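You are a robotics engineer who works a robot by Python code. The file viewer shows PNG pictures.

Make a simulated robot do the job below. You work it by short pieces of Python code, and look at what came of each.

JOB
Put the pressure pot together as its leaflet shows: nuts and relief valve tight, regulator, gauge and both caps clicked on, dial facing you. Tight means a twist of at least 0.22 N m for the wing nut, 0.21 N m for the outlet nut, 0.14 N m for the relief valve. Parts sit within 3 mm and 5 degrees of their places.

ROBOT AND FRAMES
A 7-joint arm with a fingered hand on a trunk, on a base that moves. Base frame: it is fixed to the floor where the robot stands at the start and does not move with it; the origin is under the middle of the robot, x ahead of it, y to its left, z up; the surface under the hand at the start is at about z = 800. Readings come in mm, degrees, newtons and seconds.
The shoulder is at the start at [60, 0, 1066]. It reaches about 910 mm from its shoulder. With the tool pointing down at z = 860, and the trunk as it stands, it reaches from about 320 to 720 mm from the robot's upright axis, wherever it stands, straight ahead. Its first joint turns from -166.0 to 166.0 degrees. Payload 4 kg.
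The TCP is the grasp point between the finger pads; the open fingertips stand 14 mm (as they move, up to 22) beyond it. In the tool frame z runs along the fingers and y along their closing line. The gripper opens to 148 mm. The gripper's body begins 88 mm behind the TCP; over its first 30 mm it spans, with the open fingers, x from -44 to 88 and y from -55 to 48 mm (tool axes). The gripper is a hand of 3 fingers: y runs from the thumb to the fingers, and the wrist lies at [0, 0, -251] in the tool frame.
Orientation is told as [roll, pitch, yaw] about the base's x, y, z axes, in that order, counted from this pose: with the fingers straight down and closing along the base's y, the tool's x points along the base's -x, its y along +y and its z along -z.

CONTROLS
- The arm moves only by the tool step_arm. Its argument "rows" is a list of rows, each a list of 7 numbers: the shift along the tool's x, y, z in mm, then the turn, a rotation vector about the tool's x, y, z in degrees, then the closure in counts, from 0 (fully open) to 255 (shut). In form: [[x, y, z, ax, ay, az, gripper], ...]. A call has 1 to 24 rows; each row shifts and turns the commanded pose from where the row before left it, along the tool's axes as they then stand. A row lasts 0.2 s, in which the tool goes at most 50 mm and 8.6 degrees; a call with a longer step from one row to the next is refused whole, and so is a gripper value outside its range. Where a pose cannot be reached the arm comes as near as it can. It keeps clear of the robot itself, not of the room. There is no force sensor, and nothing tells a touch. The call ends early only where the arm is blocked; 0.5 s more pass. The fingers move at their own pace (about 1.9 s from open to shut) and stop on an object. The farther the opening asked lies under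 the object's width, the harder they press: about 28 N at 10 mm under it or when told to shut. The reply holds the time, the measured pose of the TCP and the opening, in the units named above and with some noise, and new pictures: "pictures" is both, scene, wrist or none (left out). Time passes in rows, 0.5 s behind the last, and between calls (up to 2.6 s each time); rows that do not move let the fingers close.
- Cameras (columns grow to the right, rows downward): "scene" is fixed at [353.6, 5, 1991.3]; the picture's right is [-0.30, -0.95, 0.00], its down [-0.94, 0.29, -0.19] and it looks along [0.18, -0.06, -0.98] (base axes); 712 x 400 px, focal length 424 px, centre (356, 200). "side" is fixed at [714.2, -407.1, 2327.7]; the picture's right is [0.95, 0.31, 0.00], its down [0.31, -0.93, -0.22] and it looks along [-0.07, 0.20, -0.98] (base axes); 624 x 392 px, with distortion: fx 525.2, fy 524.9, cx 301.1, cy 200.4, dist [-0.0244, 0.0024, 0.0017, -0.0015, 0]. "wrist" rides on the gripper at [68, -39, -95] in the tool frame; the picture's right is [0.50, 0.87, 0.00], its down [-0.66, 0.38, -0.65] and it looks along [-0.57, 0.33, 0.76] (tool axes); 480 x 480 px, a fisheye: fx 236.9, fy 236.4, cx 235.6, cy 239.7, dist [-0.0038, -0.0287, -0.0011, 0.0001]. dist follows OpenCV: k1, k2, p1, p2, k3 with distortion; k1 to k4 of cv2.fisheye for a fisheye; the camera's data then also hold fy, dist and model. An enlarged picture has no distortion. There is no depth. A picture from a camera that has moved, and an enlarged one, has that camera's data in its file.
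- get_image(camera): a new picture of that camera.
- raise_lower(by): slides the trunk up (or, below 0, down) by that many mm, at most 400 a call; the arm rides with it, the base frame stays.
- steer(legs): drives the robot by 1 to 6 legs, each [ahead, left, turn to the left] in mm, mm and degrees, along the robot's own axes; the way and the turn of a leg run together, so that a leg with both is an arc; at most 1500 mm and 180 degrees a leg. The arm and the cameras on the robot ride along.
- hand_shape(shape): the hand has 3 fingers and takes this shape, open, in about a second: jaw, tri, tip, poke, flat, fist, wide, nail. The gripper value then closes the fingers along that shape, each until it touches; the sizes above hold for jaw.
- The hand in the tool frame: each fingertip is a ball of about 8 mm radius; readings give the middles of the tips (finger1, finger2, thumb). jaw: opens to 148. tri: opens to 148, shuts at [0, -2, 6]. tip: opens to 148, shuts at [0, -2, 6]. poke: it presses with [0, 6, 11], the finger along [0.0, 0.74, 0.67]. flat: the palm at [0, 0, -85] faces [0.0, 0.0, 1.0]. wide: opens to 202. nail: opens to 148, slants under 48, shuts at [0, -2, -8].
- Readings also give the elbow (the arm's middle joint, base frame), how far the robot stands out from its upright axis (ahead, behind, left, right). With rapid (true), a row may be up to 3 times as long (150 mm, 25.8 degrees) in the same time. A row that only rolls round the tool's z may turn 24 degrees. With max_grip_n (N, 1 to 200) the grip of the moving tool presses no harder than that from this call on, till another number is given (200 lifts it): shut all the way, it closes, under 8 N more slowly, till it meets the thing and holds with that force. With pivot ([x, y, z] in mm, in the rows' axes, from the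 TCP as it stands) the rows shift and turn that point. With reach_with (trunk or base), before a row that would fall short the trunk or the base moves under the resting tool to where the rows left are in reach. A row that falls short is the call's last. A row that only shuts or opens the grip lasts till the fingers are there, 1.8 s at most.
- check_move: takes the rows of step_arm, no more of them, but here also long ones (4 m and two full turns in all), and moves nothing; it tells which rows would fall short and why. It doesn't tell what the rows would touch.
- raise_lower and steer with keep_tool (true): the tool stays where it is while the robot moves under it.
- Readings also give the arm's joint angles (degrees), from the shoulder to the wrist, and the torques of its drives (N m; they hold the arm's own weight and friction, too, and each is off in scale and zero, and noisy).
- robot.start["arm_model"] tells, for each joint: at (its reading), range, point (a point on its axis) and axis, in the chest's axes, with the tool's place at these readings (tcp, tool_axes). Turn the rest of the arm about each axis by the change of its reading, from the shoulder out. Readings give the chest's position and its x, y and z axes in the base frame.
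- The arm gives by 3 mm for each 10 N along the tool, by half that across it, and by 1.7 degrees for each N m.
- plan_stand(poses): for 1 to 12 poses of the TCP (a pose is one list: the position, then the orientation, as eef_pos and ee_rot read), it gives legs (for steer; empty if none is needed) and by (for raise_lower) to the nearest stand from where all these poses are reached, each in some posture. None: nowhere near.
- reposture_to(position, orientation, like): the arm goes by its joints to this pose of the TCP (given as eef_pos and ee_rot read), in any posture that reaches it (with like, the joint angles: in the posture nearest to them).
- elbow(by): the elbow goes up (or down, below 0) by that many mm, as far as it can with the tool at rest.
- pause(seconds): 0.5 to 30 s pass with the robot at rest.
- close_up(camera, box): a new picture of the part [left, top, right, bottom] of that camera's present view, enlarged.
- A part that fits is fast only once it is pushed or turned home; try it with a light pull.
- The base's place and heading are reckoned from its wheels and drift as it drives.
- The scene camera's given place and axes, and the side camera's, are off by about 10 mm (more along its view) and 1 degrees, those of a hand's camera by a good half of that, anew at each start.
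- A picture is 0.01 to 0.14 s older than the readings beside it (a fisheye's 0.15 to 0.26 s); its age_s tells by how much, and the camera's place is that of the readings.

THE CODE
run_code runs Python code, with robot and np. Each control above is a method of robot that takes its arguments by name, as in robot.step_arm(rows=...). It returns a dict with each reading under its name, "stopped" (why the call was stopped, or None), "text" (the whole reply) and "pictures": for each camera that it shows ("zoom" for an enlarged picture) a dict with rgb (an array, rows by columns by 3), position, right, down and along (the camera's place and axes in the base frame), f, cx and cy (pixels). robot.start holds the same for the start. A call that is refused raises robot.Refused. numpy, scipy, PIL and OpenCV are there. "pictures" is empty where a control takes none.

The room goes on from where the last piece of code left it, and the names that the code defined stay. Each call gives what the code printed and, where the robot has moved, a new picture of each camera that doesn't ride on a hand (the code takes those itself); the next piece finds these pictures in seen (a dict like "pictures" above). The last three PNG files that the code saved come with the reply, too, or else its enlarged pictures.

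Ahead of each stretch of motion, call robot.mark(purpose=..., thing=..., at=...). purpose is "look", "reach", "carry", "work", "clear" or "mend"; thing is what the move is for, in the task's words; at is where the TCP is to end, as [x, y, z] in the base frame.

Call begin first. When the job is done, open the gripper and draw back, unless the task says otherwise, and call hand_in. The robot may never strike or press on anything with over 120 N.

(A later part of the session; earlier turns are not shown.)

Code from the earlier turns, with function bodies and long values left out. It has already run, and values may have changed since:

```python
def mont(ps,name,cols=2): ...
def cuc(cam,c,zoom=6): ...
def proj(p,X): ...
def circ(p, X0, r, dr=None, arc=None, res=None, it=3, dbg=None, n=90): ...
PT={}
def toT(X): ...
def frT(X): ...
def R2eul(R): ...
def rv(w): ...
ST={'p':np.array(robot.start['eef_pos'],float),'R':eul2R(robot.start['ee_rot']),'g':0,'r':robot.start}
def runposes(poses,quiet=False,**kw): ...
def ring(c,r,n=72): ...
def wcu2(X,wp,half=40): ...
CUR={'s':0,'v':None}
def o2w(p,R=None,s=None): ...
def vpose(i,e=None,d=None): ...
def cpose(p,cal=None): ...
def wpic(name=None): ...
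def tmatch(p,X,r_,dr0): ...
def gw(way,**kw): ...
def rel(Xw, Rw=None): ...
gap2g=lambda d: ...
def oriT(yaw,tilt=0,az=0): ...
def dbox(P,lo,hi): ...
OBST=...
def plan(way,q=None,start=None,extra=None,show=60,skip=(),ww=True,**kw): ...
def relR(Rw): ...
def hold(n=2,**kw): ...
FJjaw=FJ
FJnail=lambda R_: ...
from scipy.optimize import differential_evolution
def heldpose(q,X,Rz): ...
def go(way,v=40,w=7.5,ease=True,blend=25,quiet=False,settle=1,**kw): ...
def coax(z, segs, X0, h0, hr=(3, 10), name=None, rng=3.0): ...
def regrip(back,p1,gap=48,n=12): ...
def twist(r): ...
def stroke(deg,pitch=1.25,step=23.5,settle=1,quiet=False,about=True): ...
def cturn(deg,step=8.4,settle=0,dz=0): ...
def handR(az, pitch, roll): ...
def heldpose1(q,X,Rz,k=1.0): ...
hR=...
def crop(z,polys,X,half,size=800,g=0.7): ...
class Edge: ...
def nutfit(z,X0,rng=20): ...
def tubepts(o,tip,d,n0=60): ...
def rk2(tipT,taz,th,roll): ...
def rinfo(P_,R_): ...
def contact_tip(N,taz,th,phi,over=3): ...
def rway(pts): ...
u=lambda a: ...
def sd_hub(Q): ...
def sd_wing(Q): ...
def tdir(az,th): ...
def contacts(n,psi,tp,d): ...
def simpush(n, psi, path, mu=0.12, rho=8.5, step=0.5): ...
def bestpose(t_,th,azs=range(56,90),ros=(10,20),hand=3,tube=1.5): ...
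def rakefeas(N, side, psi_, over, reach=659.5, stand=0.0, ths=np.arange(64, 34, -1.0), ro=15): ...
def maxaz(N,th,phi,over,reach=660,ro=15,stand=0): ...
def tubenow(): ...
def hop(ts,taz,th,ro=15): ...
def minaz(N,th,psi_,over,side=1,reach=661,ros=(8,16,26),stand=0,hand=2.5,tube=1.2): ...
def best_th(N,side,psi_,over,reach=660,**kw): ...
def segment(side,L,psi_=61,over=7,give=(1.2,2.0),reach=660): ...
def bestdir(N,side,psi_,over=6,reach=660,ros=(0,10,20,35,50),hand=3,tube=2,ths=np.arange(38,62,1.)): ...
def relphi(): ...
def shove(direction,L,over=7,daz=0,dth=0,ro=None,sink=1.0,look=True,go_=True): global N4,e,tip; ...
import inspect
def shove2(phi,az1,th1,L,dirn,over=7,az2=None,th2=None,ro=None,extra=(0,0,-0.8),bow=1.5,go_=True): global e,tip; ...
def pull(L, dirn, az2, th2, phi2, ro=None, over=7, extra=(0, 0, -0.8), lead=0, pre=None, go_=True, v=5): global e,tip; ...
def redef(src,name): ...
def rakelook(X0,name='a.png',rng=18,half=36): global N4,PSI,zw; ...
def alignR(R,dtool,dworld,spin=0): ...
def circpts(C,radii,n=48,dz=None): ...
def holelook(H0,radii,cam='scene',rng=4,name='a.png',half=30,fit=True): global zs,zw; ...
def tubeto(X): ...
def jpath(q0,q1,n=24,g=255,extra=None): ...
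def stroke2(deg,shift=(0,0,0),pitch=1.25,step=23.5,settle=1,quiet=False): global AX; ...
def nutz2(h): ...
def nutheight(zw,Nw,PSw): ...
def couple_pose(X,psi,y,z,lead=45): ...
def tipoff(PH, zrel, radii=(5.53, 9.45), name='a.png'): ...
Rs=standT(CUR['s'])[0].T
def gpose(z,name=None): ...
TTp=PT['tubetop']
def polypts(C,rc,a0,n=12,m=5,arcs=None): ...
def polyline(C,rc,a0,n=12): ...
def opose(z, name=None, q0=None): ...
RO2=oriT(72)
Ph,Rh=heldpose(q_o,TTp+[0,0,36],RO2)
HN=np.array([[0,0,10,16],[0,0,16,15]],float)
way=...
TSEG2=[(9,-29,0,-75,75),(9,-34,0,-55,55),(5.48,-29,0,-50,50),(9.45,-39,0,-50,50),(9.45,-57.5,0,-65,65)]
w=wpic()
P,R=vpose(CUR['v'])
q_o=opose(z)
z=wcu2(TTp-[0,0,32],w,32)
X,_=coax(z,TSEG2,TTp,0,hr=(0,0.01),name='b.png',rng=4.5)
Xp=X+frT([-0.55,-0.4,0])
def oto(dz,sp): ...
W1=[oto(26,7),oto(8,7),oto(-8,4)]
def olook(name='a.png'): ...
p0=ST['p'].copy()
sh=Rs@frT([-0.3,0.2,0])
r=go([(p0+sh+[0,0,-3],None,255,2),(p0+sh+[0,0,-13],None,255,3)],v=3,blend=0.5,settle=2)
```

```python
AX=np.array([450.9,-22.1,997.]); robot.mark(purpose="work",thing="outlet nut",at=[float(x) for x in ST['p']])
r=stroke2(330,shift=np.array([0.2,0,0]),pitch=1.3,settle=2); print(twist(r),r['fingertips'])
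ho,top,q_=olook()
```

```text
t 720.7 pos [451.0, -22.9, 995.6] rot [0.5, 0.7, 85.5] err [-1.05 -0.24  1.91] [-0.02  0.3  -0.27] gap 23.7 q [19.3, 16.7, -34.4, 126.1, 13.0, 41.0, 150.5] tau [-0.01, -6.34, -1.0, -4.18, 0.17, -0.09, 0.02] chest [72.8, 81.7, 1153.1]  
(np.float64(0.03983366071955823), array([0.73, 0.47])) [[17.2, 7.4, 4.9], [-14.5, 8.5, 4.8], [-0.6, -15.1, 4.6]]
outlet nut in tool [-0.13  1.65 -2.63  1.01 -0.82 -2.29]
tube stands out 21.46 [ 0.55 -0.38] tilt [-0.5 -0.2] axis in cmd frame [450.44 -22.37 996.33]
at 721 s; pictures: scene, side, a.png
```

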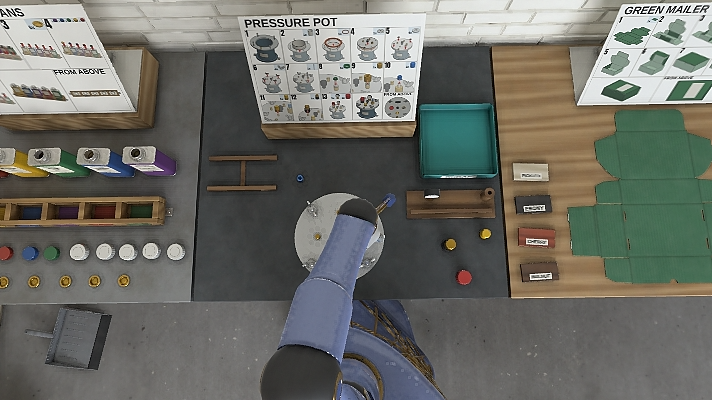

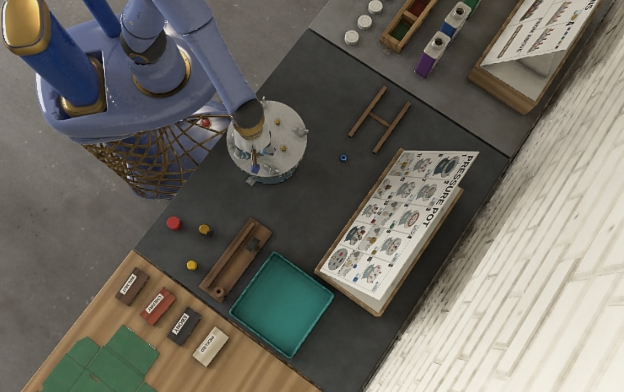

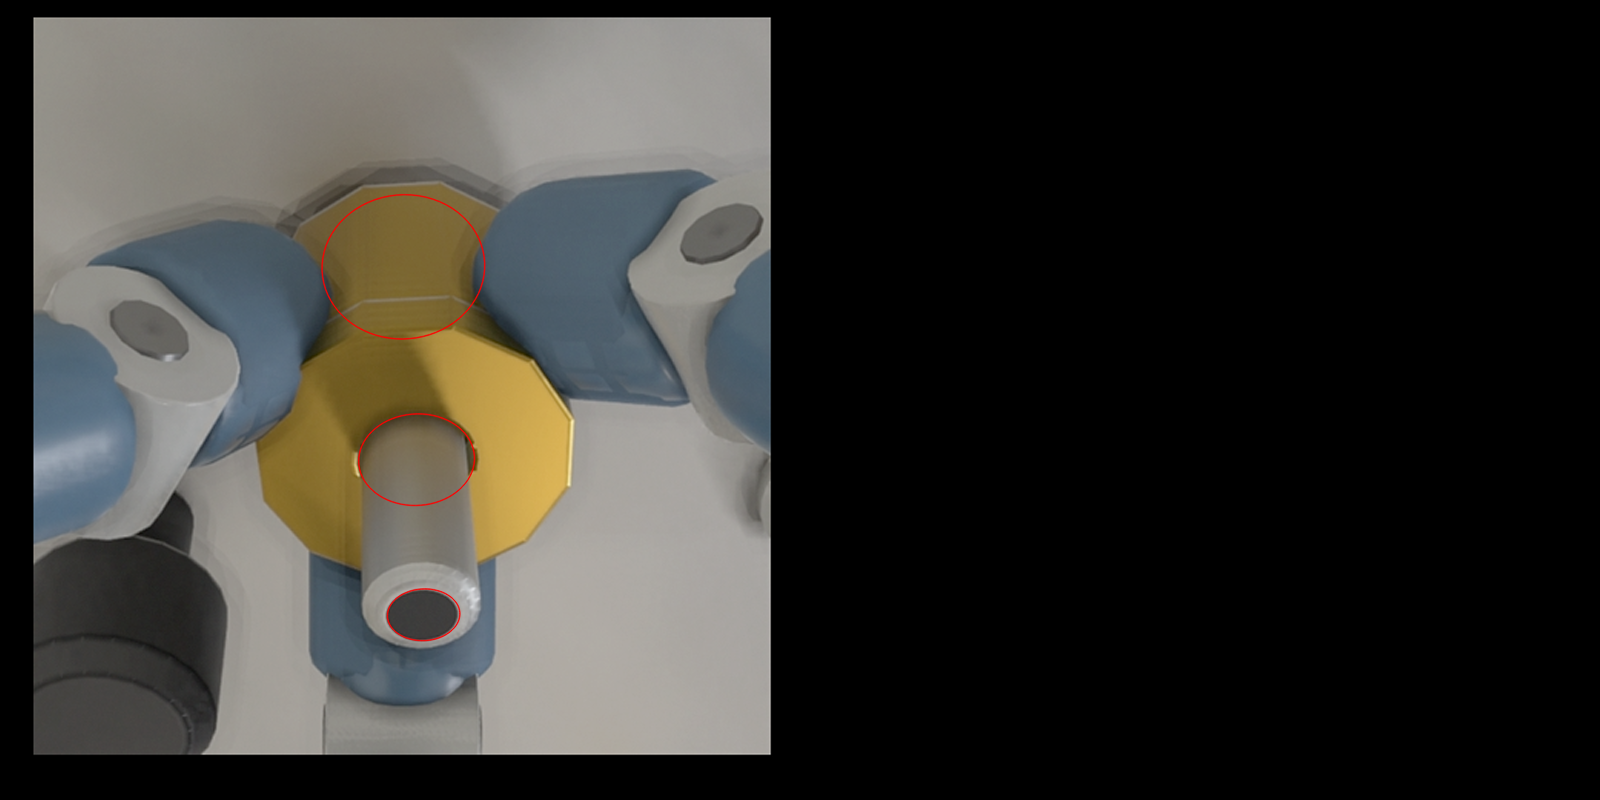

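```python
AX=np.array([450.7,-22.3,997.])
regrip(330,[AX[0],AX[1],994.6],gap=38,n=12); r=stroke(330,pitch=1.5,settle=2); print(twist(r),r['fingertips'])
ho,top,q_=olook()
```

```text
t 726.2 pos [450.8, -22.6, 995.9] rot [-0.2, -0.2, 55.7] err [ 0.1 -0.3  1.3] [ 0.05 -0.28 -0.06] gap 17.3 q [72.8, 14.6, 24.3, 126.6, -8.9, 40.2, -159.6] tau [-0.06, -7.86, 1.02, -4.5, 0.05, 0.3, 0.04] chest [74.1, 81.1, 1152.0]  
[[16.0, 9.6, 5.9], [-16.2, 9.1, 7.0], [0.6, -18.2, 6.7]]
t 729.9 pos [451.9, -24.1, 994.5] rot [0.0, 0.1, 86.0] err [ 1.2  -1.8   1.27] [-0.1   0.01  0.24] gap 16.8 q [21.2, 16.1, -32.8, 126.4, 13.4, 40.6, 149.4] tau [-0.22, -7.16, -1.14, -2.8, -0.09, 1.04, 0.04] chest [74.1, 81.2, 1152.2]  
(np.float64(0.05914582169840425), array([-3.67,  1.59])) [[15.8, 6.0, 6.2], [-16.1, 7.5, 5.8], [-0.5, -14.6, 5.8]]
outlet nut in tool [-0.88  1.89 -1.75  0.08  0.17 -6.08]
tube stands out 22.39 [ 0.07 -0.25] tilt [-0.1  0.2] axis in cmd frame [448.87 -21.29 994.98]
at 730 s; pictures: scene, side, a.png
```

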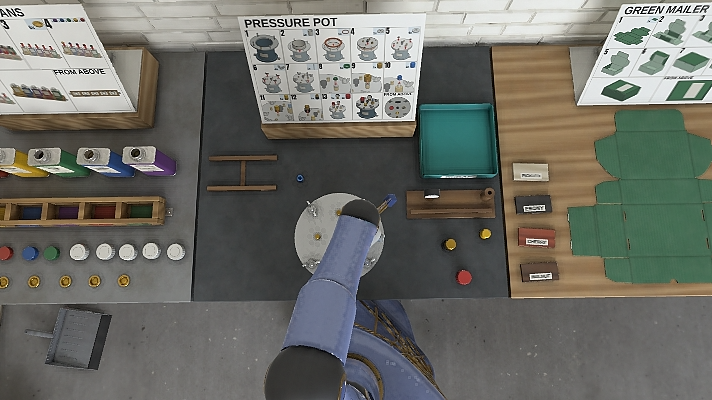

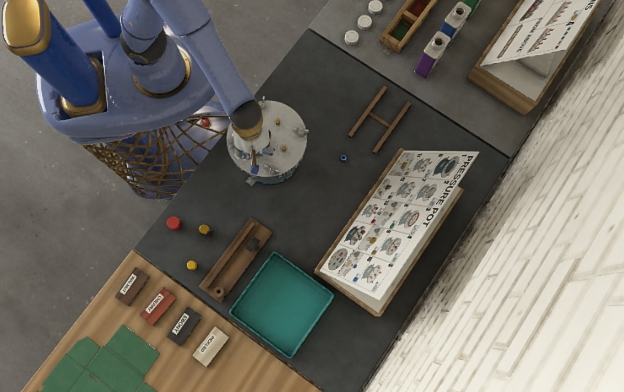

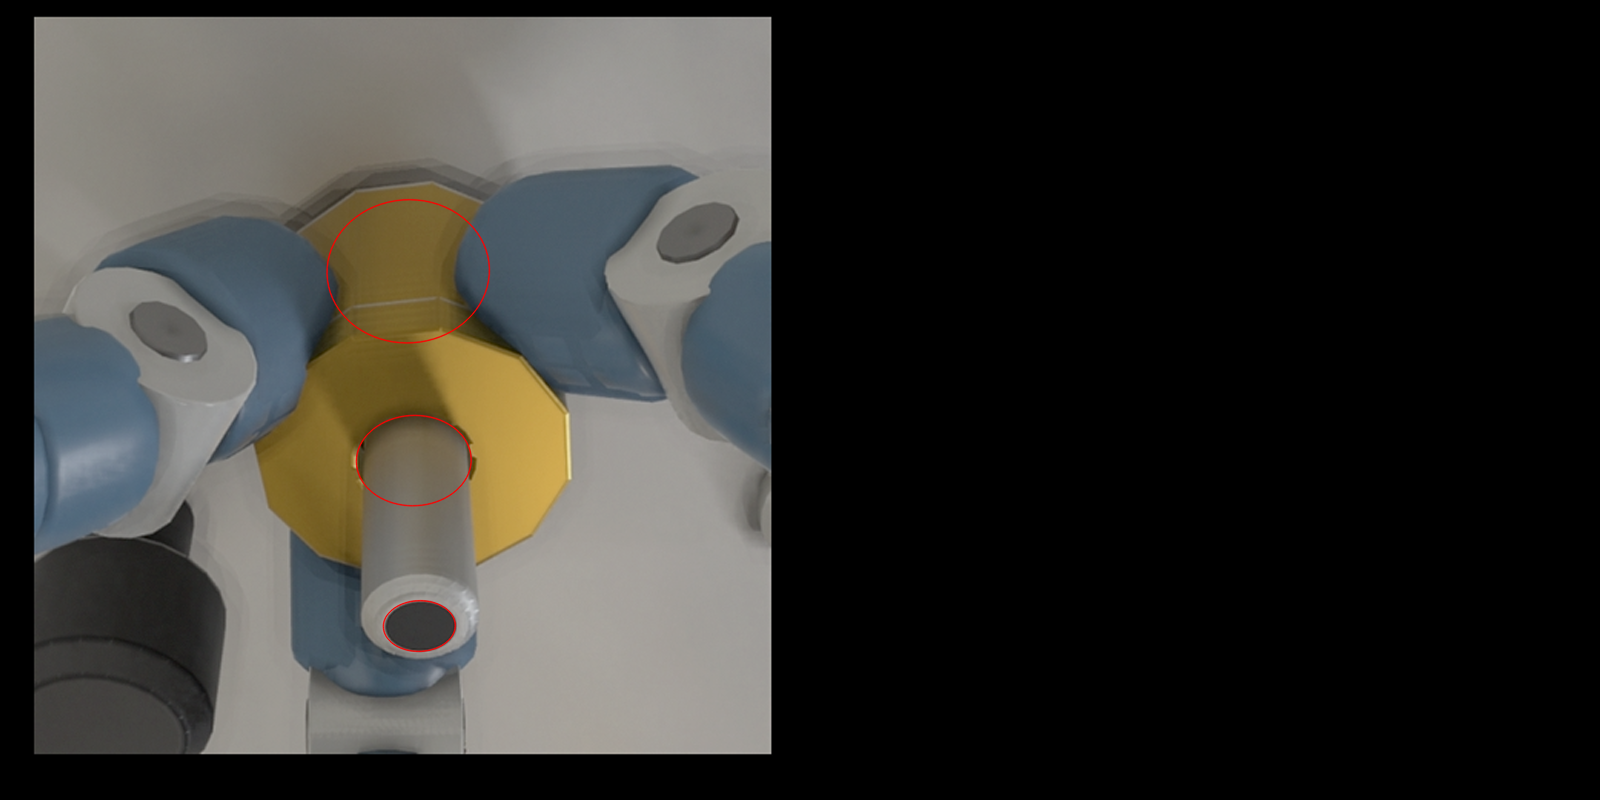

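```python
AX=np.array([450.4,-22.1,997.])
regrip(330,[AX[0],AX[1],993.6],gap=38,n=10); r=stroke(240,pitch=1.45,settle=1); print(twist(r),r['fingertips'])
def ostep(deg):
    r=cturn(deg,dz=1.45*deg/360); t,F=twist(r); print('twist %.3f'%t,'F',F.round(1),'tau7',r['joint torques'][6],'yaw err %.1f'%((r['ee_rot'][2]-R2eul(ST['R'])[2]+180)%360-180),'q7',r['joint angles'][6],r['fingertips']); return t
for i in range(3):
    if ostep(30)>0.15: break
r=hold(1,quiet=True); ho,top,q_=olook()
```

```text
t 735.6 pos [452.2, -22.8, 995.6] rot [-0.2, 0.0, 56.1] err [ 1.8 -0.7  2. ] [-0.11 -0.17  0.34] gap 13.7 q [73.7, 14.9, 25.4, 126.5, -9.7, 40.2, -159.2] tau [1.06, -5.72, 0.51, -0.3, 0.24, 0.93, 0.09] chest [73.8, 81.1, 1151.9]  
[[17.7, 8.1, 7.7], [-15.7, 9.3, 6.6], [0.0, -16.2, 6.4]]
t 738.5 pos [450.0, -20.4, 994.6] rot [-0.2, -0.1, 176.0] err [-0.4   1.7   1.97] [0.21 0.09 0.24] gap 14.8 q [35.9, 14.3, -16.2, 126.6, 6.4, 40.0, 65.9] tau [1.29, -6.17, -2.2, -4.01, -0.67, -0.61, 0.01] chest [73.2, 82.0, 1153.7]  
(np.float64(0.027704744130427245), array([ 0.12, -4.65])) [[17.4, 4.9, 5.1], [-15.7, 6.9, 6.2], [-0.6, -14.6, 6.1]]
twist -0.002 F [-2.2 -3. ] tau7 -0.02 yaw err 0.0 q7 93.7 [[17.4, 4.9, 5.1], [-15.7, 6.9, 6.2], [-0.6, -14.6, 6.1]]
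twist 0.044 F [-4.8 -2.3] tau7 0.02 yaw err 0.1 q7 121.4 [[16.8, 4.5, 6.7], [-15.9, 8.0, 6.1], [-0.6, -14.6, 6.1]]
twist 0.001 F [-4.1  1.5] tau7 -0.02 yaw err 0.1 q7 148.9 [[16.8, 4.5, 6.7], [-15.9, 8.0, 6.1], [-0.6, -14.6, 6.1]]
outlet nut in tool [ -0.41   1.83  -1.49  -0.05  -0.18 -13.7 ]
tube stands out 23.42 [-0.15 -0.26] tilt [-0.1  0.1] axis in cmd frame [448.6  -21.56 993.76]
at 742 s; pictures: scene, side, a.png
```

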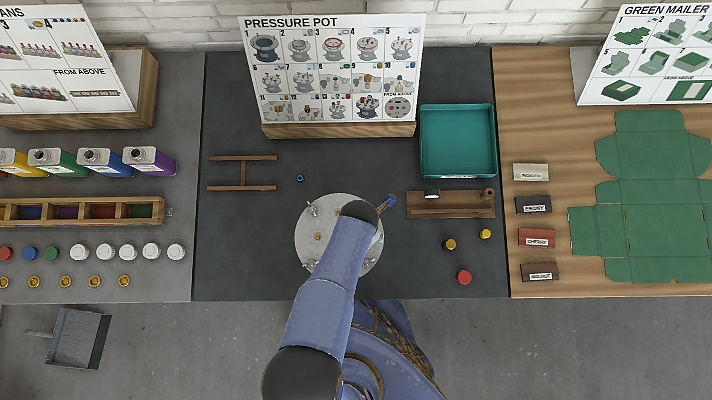

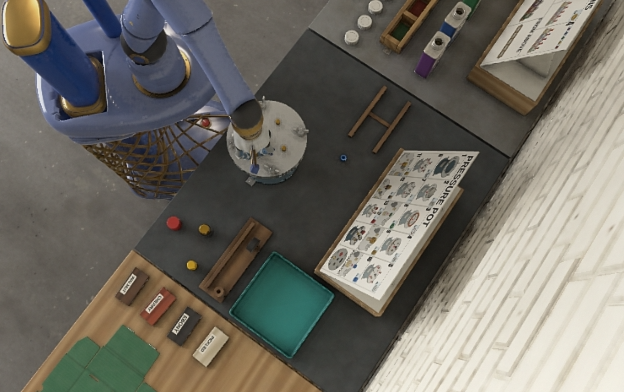

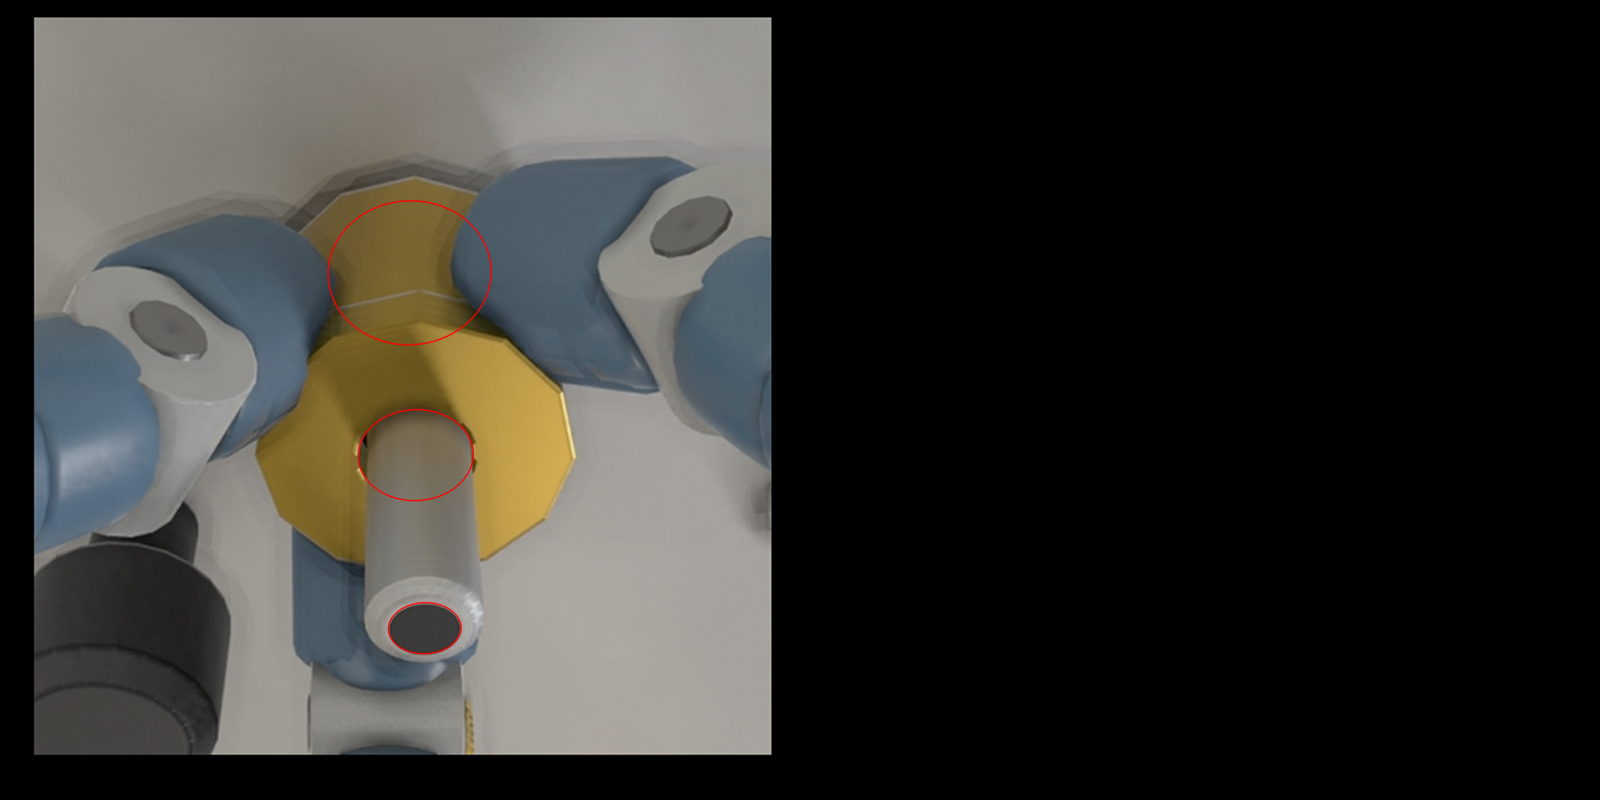

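```python
regrip(316,[AX[0],AX[1],992.0],gap=38,n=11); r=stroke(60,pitch=1.25,settle=0); print(twist(r),r['fingertips'])
tot=60
while tot<320:
    t=ostep(25); tot+=25
    if t>0.12: break
r=hold(1,quiet=True); print(tot,twist(r)); ho,top,q_=olook()
```

```text
t 747.4 pos [453.3, -21.5, 996.9] rot [-0.1, -0.5, 42.1] err [2.9 0.6 4.9] [ 0.26 -0.44  0.34] gap 14.9 q [70.6, 14.3, 21.8, 126.6, -7.6, 40.0, -147.2] tau [3.39, -5.57, -3.42, -1.02, -2.17, 0.34, -0.3] chest [73.7, 81.2, 1153.3]  
[[17.0, 12.2, 8.2], [-15.2, 8.4, 6.9], [0.0, -17.5, 7.0]]
t 748.7 pos [451.5, -23.4, 995.7] rot [-0.1, -0.2, -18.0] err [ 1.1  -1.3   3.91] [-0.16 -0.16  0.24] gap 15.7 q [59.8, 13.9, 10.0, 126.5, -3.8, 39.6, -90.6] tau [0.18, -6.75, -0.49, -1.37, 0.01, 1.12, 0.01] chest [74.0, 80.9, 1153.4]  
(np.float64(0.03443146594053152), array([-4.  ,  1.27])) [[14.9, 11.5, 5.6], [-12.9, 8.0, 4.5], [-0.2, -16.7, 7.2]]
twist 0.004 F [-3.8  5.8] tau7 -0.02 yaw err 0.3 q7 -66.1 [[14.9, 11.5, 5.6], [-12.9, 8.0, 4.5], [-0.2, -16.7, 7.2]]
twist 0.148 F [-3.   8.1] tau7 0.12 yaw err 0.5 q7 -43.8 [[15.5, 10.7, 6.9], [-12.3, 7.8, 5.7], [-0.2, -16.7, 7.2]]
110 (np.float64(0.07037182316862343), array([-0.8 ,  5.84]))
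outlet nut in tool [ 1.96 -0.47  0.23 -0.69 -0.39  4.02]
tube stands out 24.11 [ 0.33 -0.36] tilt [-0.2 -0.5] axis in cmd frame [449.21 -20.47 991.39]
at 751 s; pictures: scene, side, a.png
```

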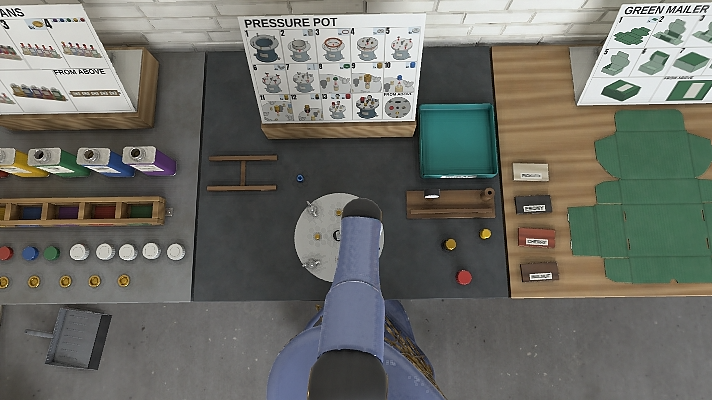

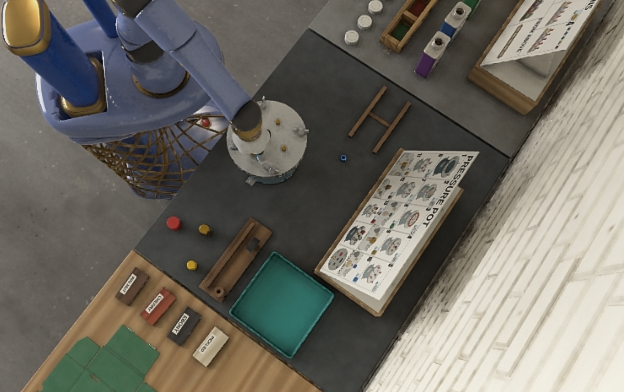

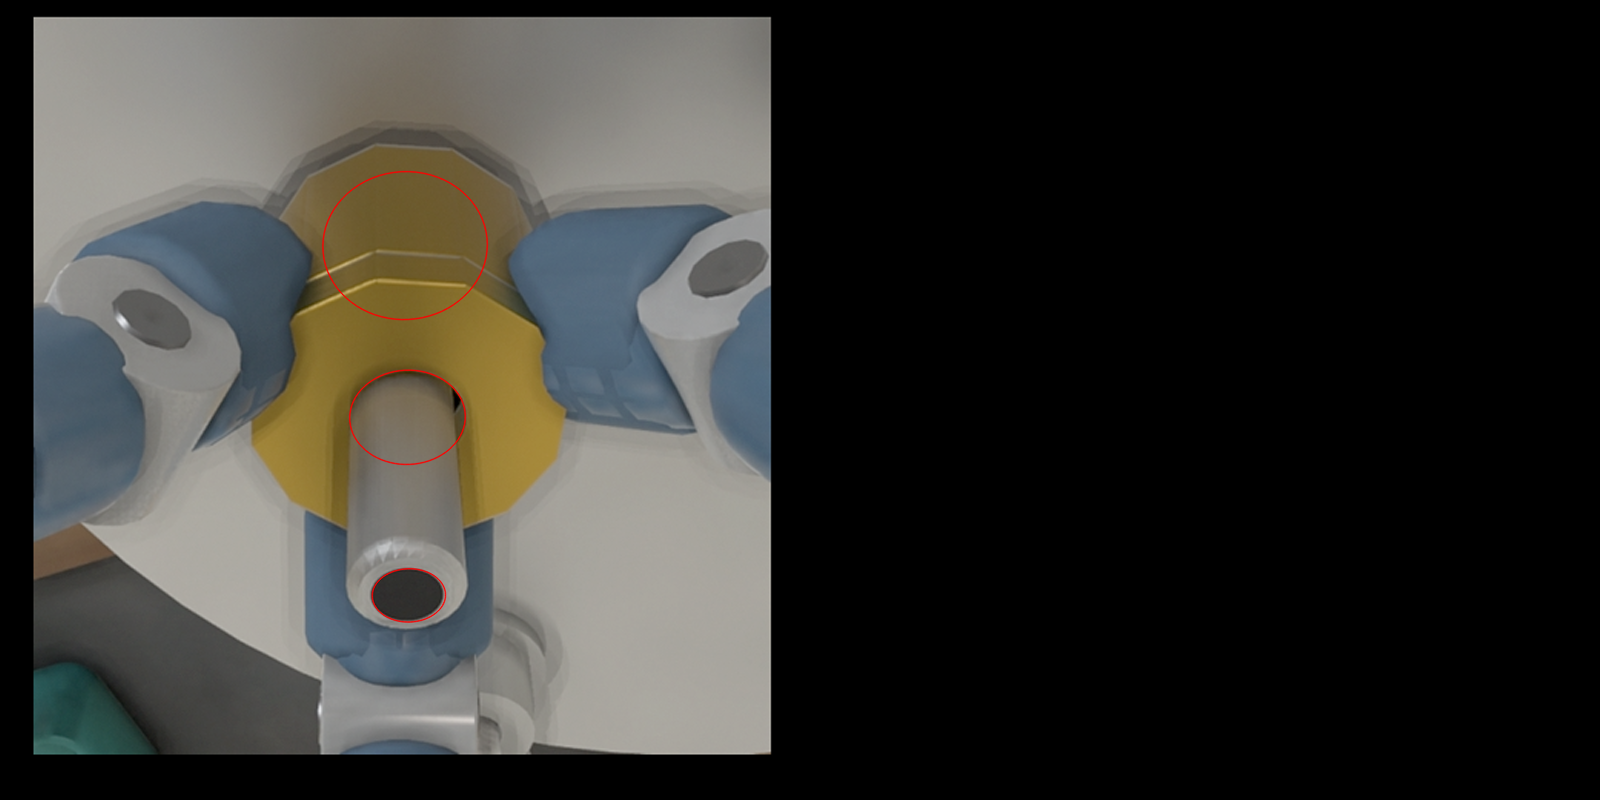

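```python
sh=np.array([0.3,-0.8,2.0]); AX=AX+sh
ax=np.array([AX[0],AX[1],ST['p'][2]+2]); Rz=rv([0,0,-8]); r=runposes([(ax+Rz@(ST['p']+sh-ax),Rz@ST['R'],255)]); print(twist(r)); tot+=8
for i in range(6):
    t=ostep(15); tot+=15
    if t>0.32: break
r=hold(1,quiet=True); print(tot,twist(r)); ho,top,q_=olook()
```

```text
t 751.8 pos [450.9, -24.3, 994.9] rot [-0.1, 0.2, -75.9] err [ 0.2  -1.4   1.31] [0.17 0.15 0.34] gap 16.7 q [53.4, 14.0, 2.6, 126.2, -0.9, 40.0, -35.8] tau [-1.43, -7.39, 1.71, -3.08, 0.79, 0.9, 0.06] chest [73.3, 80.4, 1153.4]  
(np.float64(0.08572629587040266), array([-1.57,  5.21]))
twist 0.145 F [1.9 6.6] tau7 0.12 yaw err 0.3 q7 -21.5 [[14.8, 11.7, 5.4], [-12.2, 8.1, 4.5], [0.4, -17.0, 5.5]]
twist 0.189 F [3.6 8.8] tau7 0.16 yaw err 0.2 q7 -7.2 [[14.5, 10.1, 5.7], [-12.2, 8.1, 4.5], [0.4, -17.0, 5.5]]
twist 0.299 F [6.2 9.5] tau7 0.29 yaw err 0.9 q7 6.0 [[16.3, 8.8, 6.4], [-11.3, 9.3, 5.6], [0.4, -17.0, 5.5]]
twist 0.356 F [7.6 7.4] tau7 0.34 yaw err 0.9 q7 20.4 [[16.3, 8.8, 6.4], [-12.3, 7.8, 4.8], [0.4, -17.0, 5.5]]
178 (np.float64(0.32954855105911723), array([6.25, 6.31]))
outlet nut in tool [ 1.51 -0.23  0.12 -0.16  0.71 -4.44]
tube stands out 24.41 [-0.21 -0.45] tilt [-0.2 -0.2] axis in cmd frame [451.61 -21.68 993.21]
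at 756 s; pictures: scene, side, a.png
```

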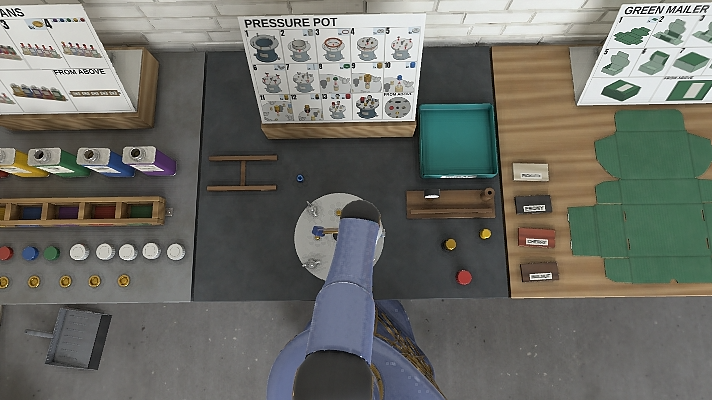

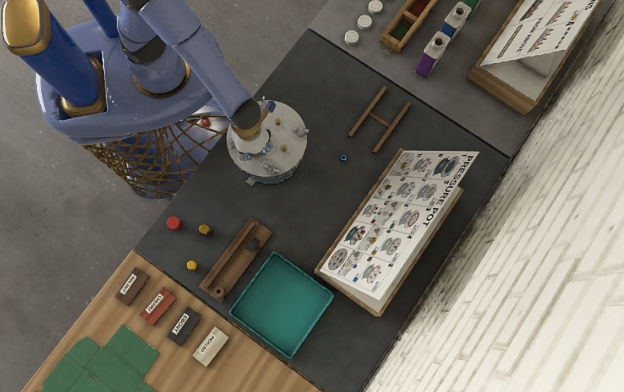

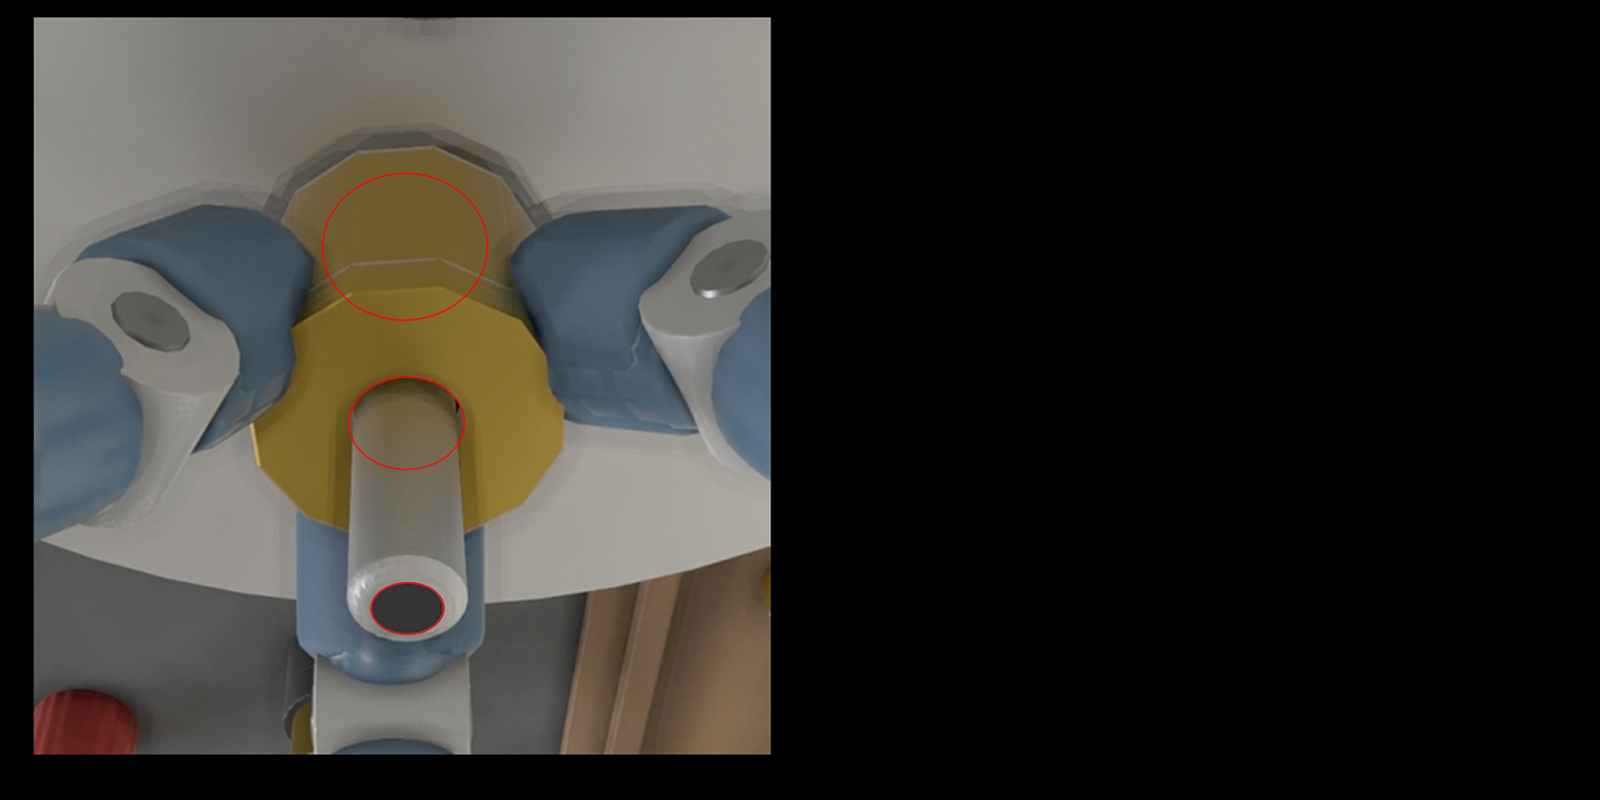

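```python
def nutspin(q): 
    P,R=vpose(CUR['v']); d=toT(R@rv([q[3],q[4],0])@rv([0,0,q[5]])@np.array([1.,0,0])); return np.degrees(np.arctan2(d[1],d[0]))%30
print('spin loaded',nutspin(q_))
r=runposes([(ST['p'].copy(),ST['R'].copy(),gap2g(36))],quiet=True,max_grip_n=200); r=hold(1); print(r['fingertips'],twist(r))
ho,top,q_=olook('b.png'); print('spin free',nutspin(q_)); AX=rel(top)
```

```text
spin loaded 5.558997395967566
t 758.0 pos [451.4, -22.7, 995.0] rot [-0.1, -0.3, -136.2] err [0.7  0.2  1.65] [-0.14  0.29  0.04] gap 35.8 q [42.9, 14.1, -8.5, 126.4, 2.9, 39.8, 21.3] tau [0.28, -8.64, -0.36, -5.56, 0.04, 0.03, -0.02] chest [74.2, 80.1, 1154.0]  
[[22.0, 12.7, 6.0], [-23.7, 12.6, 5.7], [-0.2, -26.0, 5.4]] (np.float64(-0.0001562855071206866), array([-0.  ,  0.26]))
outlet nut in tool [-1.01 -1.01 -0.47 -0.06  0.65 -4.1 ]
tube stands out 24.04 [-0.24 -0.6 ] tilt [-0.1 -0.3] axis in cmd frame [449.28 -22.87 993.83]
spin free 4.422800992552553
at 758 s; pictures: scene, side, b.png
```

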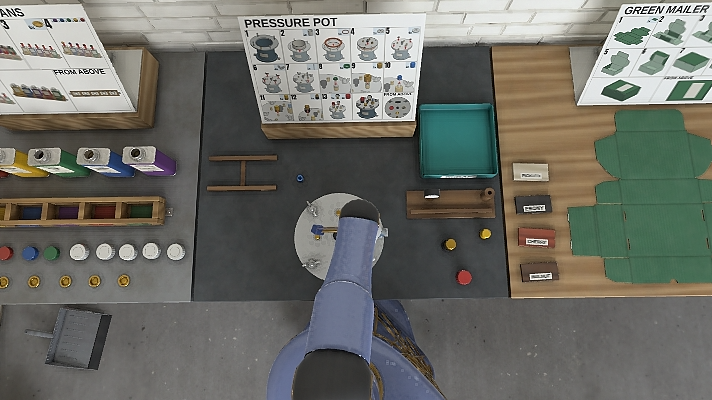

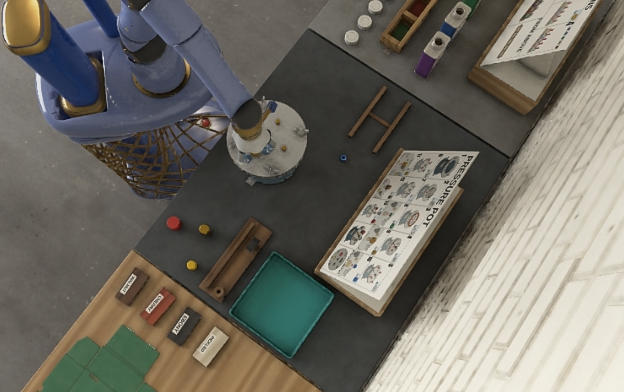

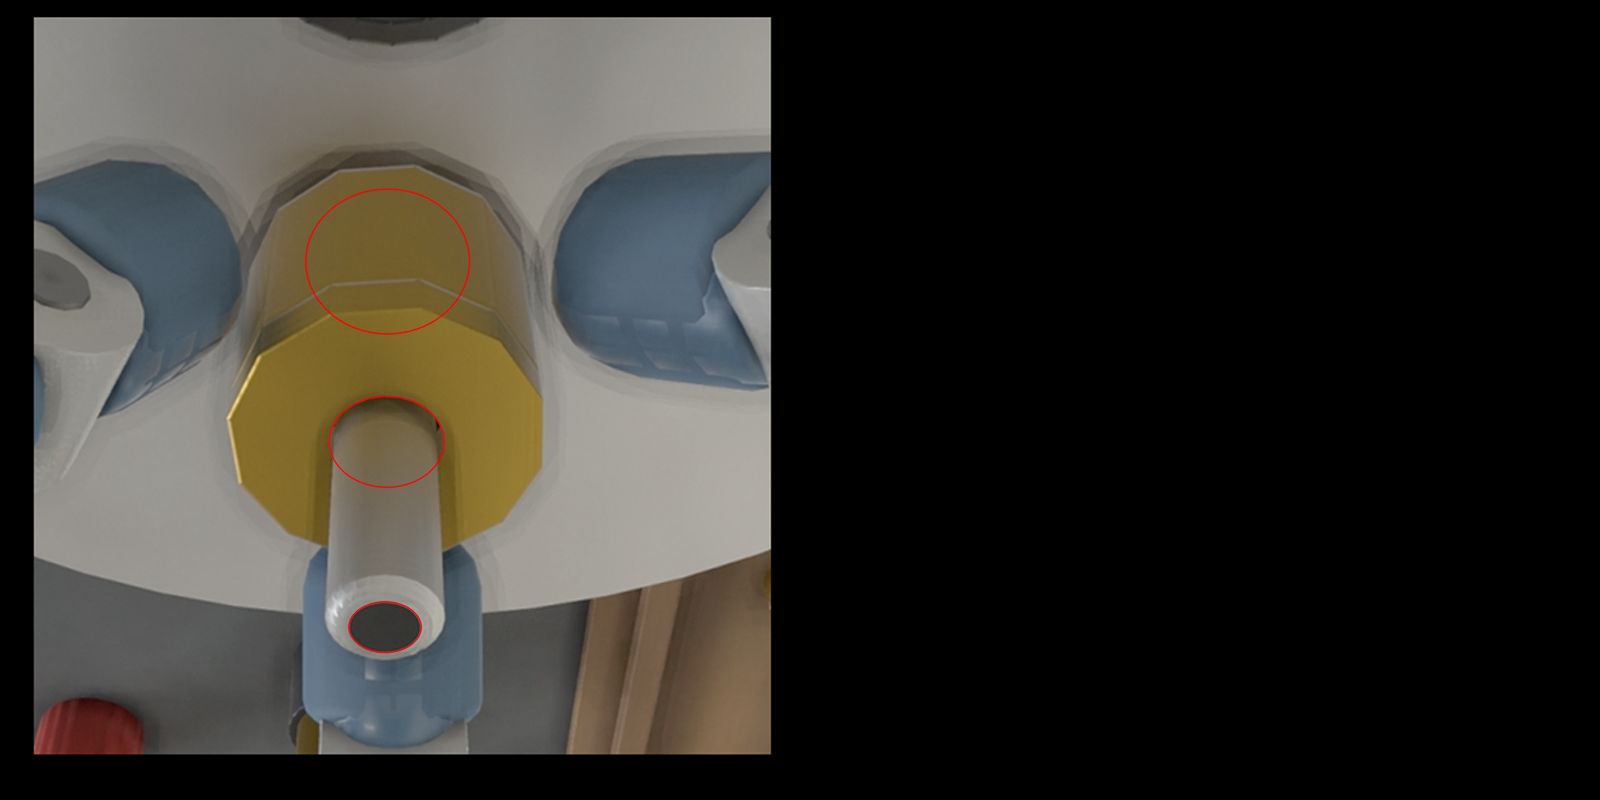

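```python
R1=rv([0,0,4])@ST['R']; p1=np.array([AX[0],AX[1],990.0]); g=gap2g(21)
r=runposes([((ST['p']+p1)/2,R1,gap2g(36)),(p1,R1,gap2g(36)),(p1,R1,g),(p1,R1,g)],max_grip_n=200); print(r['fingertips'],twist(r))
def ocheck(deg,settle=1):
    r=cturn(deg,settle=settle); t,F=twist(r); w=wpic(); P,R=vpose(CUR['v']); q=opose(wcu2(P-[0,0,6],w,62)); tips=np.array(r['fingertips'])[:,:2]
    print('   twist %.3f'%t,'F',F.round(1),'tau7',r['joint torques'][6],'spin %.1f'%nutspin(q),'tip radii',np.linalg.norm(tips-q[:2],axis=1).round(1),'gap',r['finger_gap']); return t
for i in range(3):
    if ocheck(8)>0.3: break
```

```text
t 759.6 pos [448.4, -23.1, 989.5] rot [-0.1, -0.3, -132.2] err [-0.88 -0.23 -0.5 ] [-0.15  0.28  0.04] gap 27.9 q [43.6, 14.4, -7.9, 126.9, 2.8, 38.9, 17.3] tau [0.59, -9.4, -0.61, -6.12, -0.01, -0.04, -0.01] chest [74.3, 80.2, 1154.0]  
[[18.0, 11.5, 6.5], [-16.0, 10.5, 4.4], [0.3, -19.4, 4.6]] (np.float64(0.009967016141544391), array([ 0.09, -0.16]))
outlet nut in tool [ 1.06 -0.02 -4.21 -0.13  0.53 -7.59]
   twist 0.153 F [3.7 2.5] tau7 0.14 spin 4.1 tip radii [21.2 19.3 19.4] gap 27.1
outlet nut in tool [-0.35 -0.38 -4.21 -0.04  0.41 15.17]
   twist 0.229 F [0.6 0.9] tau7 0.21 spin 3.2 tip radii [20.8 18.9 19. ] gap 27.1
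outlet nut in tool [-0.92 -0.44 -3.93  0.11  0.42  8.39]
   twist 0.300 F [-0.2  0.5] tau7 0.28 spin 2.4 tip radii [20.1 19.5 19. ] gap 26.6
at 763 s; pictures: scene, side, 1758_zoom.png, 1761_zoom.png, 1764_zoom.png
```

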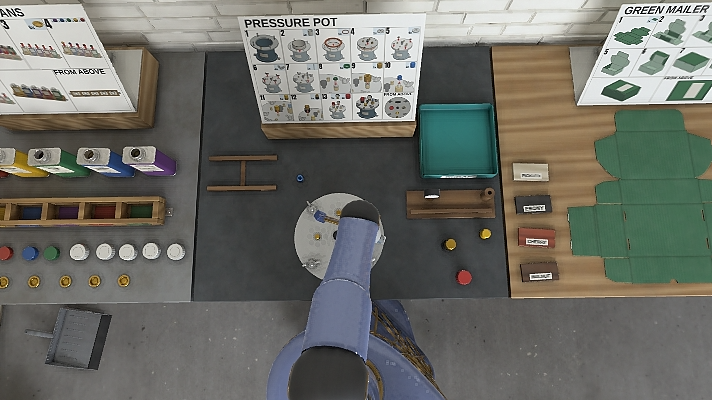

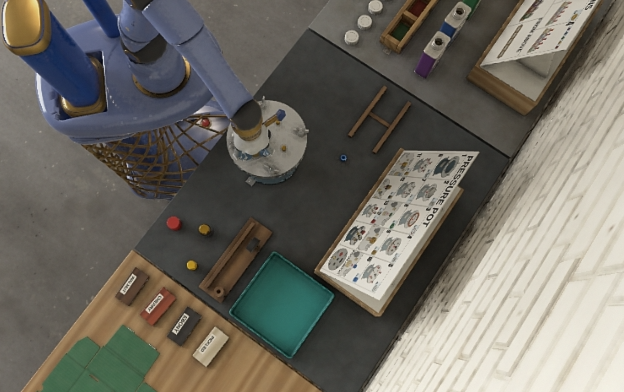

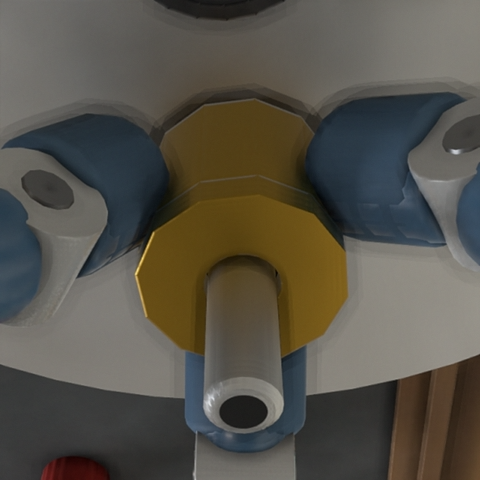

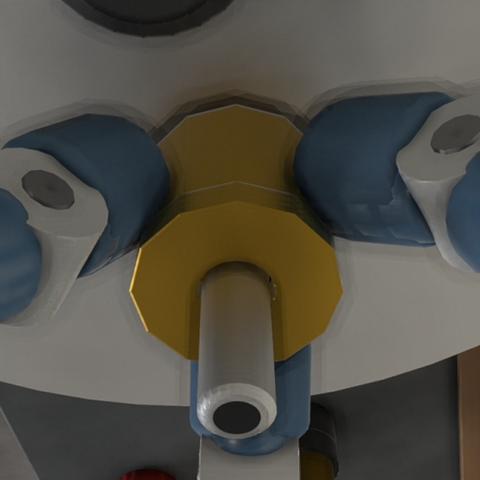

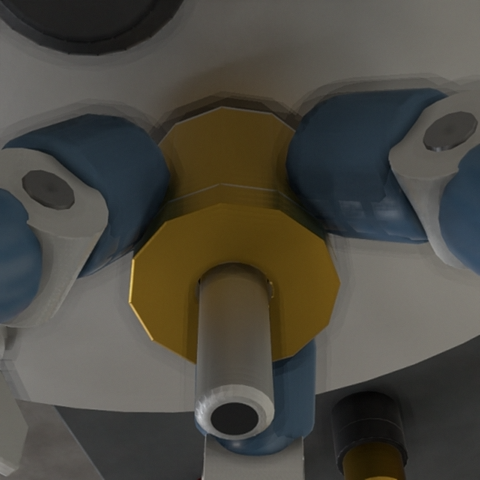

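```python
ocheck(8)
print([np.round(FJ_(R_),1).tolist() for FJ_ in (FJjaw,FJnail) for R_ in (11,17,30)])
BC=PT['bc']; zs=cuc('side',proj(dict(seen['side']),BC)[0],6); zc=cuc('scene',proj(dict(seen['scene']),BC)[0],6)
for z_ in (zs,zc):
    c_,rr,ee=circ(z_,tmatch(z_,BC,5.3,4),5.3,dr=0.7); print(toT(c_),rr,ee)
mont([crop(z_,[ring(BC,8.5),ring(BC,5.3),ring(BC-[0,0,18],8.5)],BC,70) for z_ in (zs,zc)],'a.png')
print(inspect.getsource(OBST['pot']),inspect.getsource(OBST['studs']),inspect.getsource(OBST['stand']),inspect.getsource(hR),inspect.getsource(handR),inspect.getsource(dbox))
```

```text
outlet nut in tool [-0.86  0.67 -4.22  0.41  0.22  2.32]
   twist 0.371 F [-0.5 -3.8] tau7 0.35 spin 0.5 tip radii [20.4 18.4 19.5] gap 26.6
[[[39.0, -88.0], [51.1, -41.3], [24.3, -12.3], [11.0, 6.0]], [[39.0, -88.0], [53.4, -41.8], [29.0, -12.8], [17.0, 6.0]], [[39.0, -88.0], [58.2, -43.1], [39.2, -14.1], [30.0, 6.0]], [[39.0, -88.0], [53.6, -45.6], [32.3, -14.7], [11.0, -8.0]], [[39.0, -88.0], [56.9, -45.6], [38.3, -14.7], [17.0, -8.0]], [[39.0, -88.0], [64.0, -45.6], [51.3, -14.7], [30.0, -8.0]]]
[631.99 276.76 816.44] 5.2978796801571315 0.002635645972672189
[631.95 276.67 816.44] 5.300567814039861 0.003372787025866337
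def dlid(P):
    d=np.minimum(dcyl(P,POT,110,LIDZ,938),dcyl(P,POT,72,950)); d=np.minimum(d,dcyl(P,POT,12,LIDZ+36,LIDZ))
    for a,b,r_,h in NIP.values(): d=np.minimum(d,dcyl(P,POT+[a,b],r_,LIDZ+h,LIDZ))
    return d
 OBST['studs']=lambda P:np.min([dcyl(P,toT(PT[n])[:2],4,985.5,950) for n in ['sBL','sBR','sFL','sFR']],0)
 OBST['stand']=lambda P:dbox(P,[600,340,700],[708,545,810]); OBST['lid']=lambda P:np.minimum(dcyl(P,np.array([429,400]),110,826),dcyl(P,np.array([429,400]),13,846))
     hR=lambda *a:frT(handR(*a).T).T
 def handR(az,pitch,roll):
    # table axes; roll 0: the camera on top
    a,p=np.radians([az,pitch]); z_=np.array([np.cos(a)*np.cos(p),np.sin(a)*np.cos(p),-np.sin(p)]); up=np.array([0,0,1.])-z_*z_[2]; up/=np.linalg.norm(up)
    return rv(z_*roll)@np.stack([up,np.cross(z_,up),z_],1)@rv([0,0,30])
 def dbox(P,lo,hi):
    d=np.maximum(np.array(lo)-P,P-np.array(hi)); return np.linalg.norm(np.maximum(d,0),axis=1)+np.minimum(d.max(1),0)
at 763 s; pictures: scene, side, a.png
```

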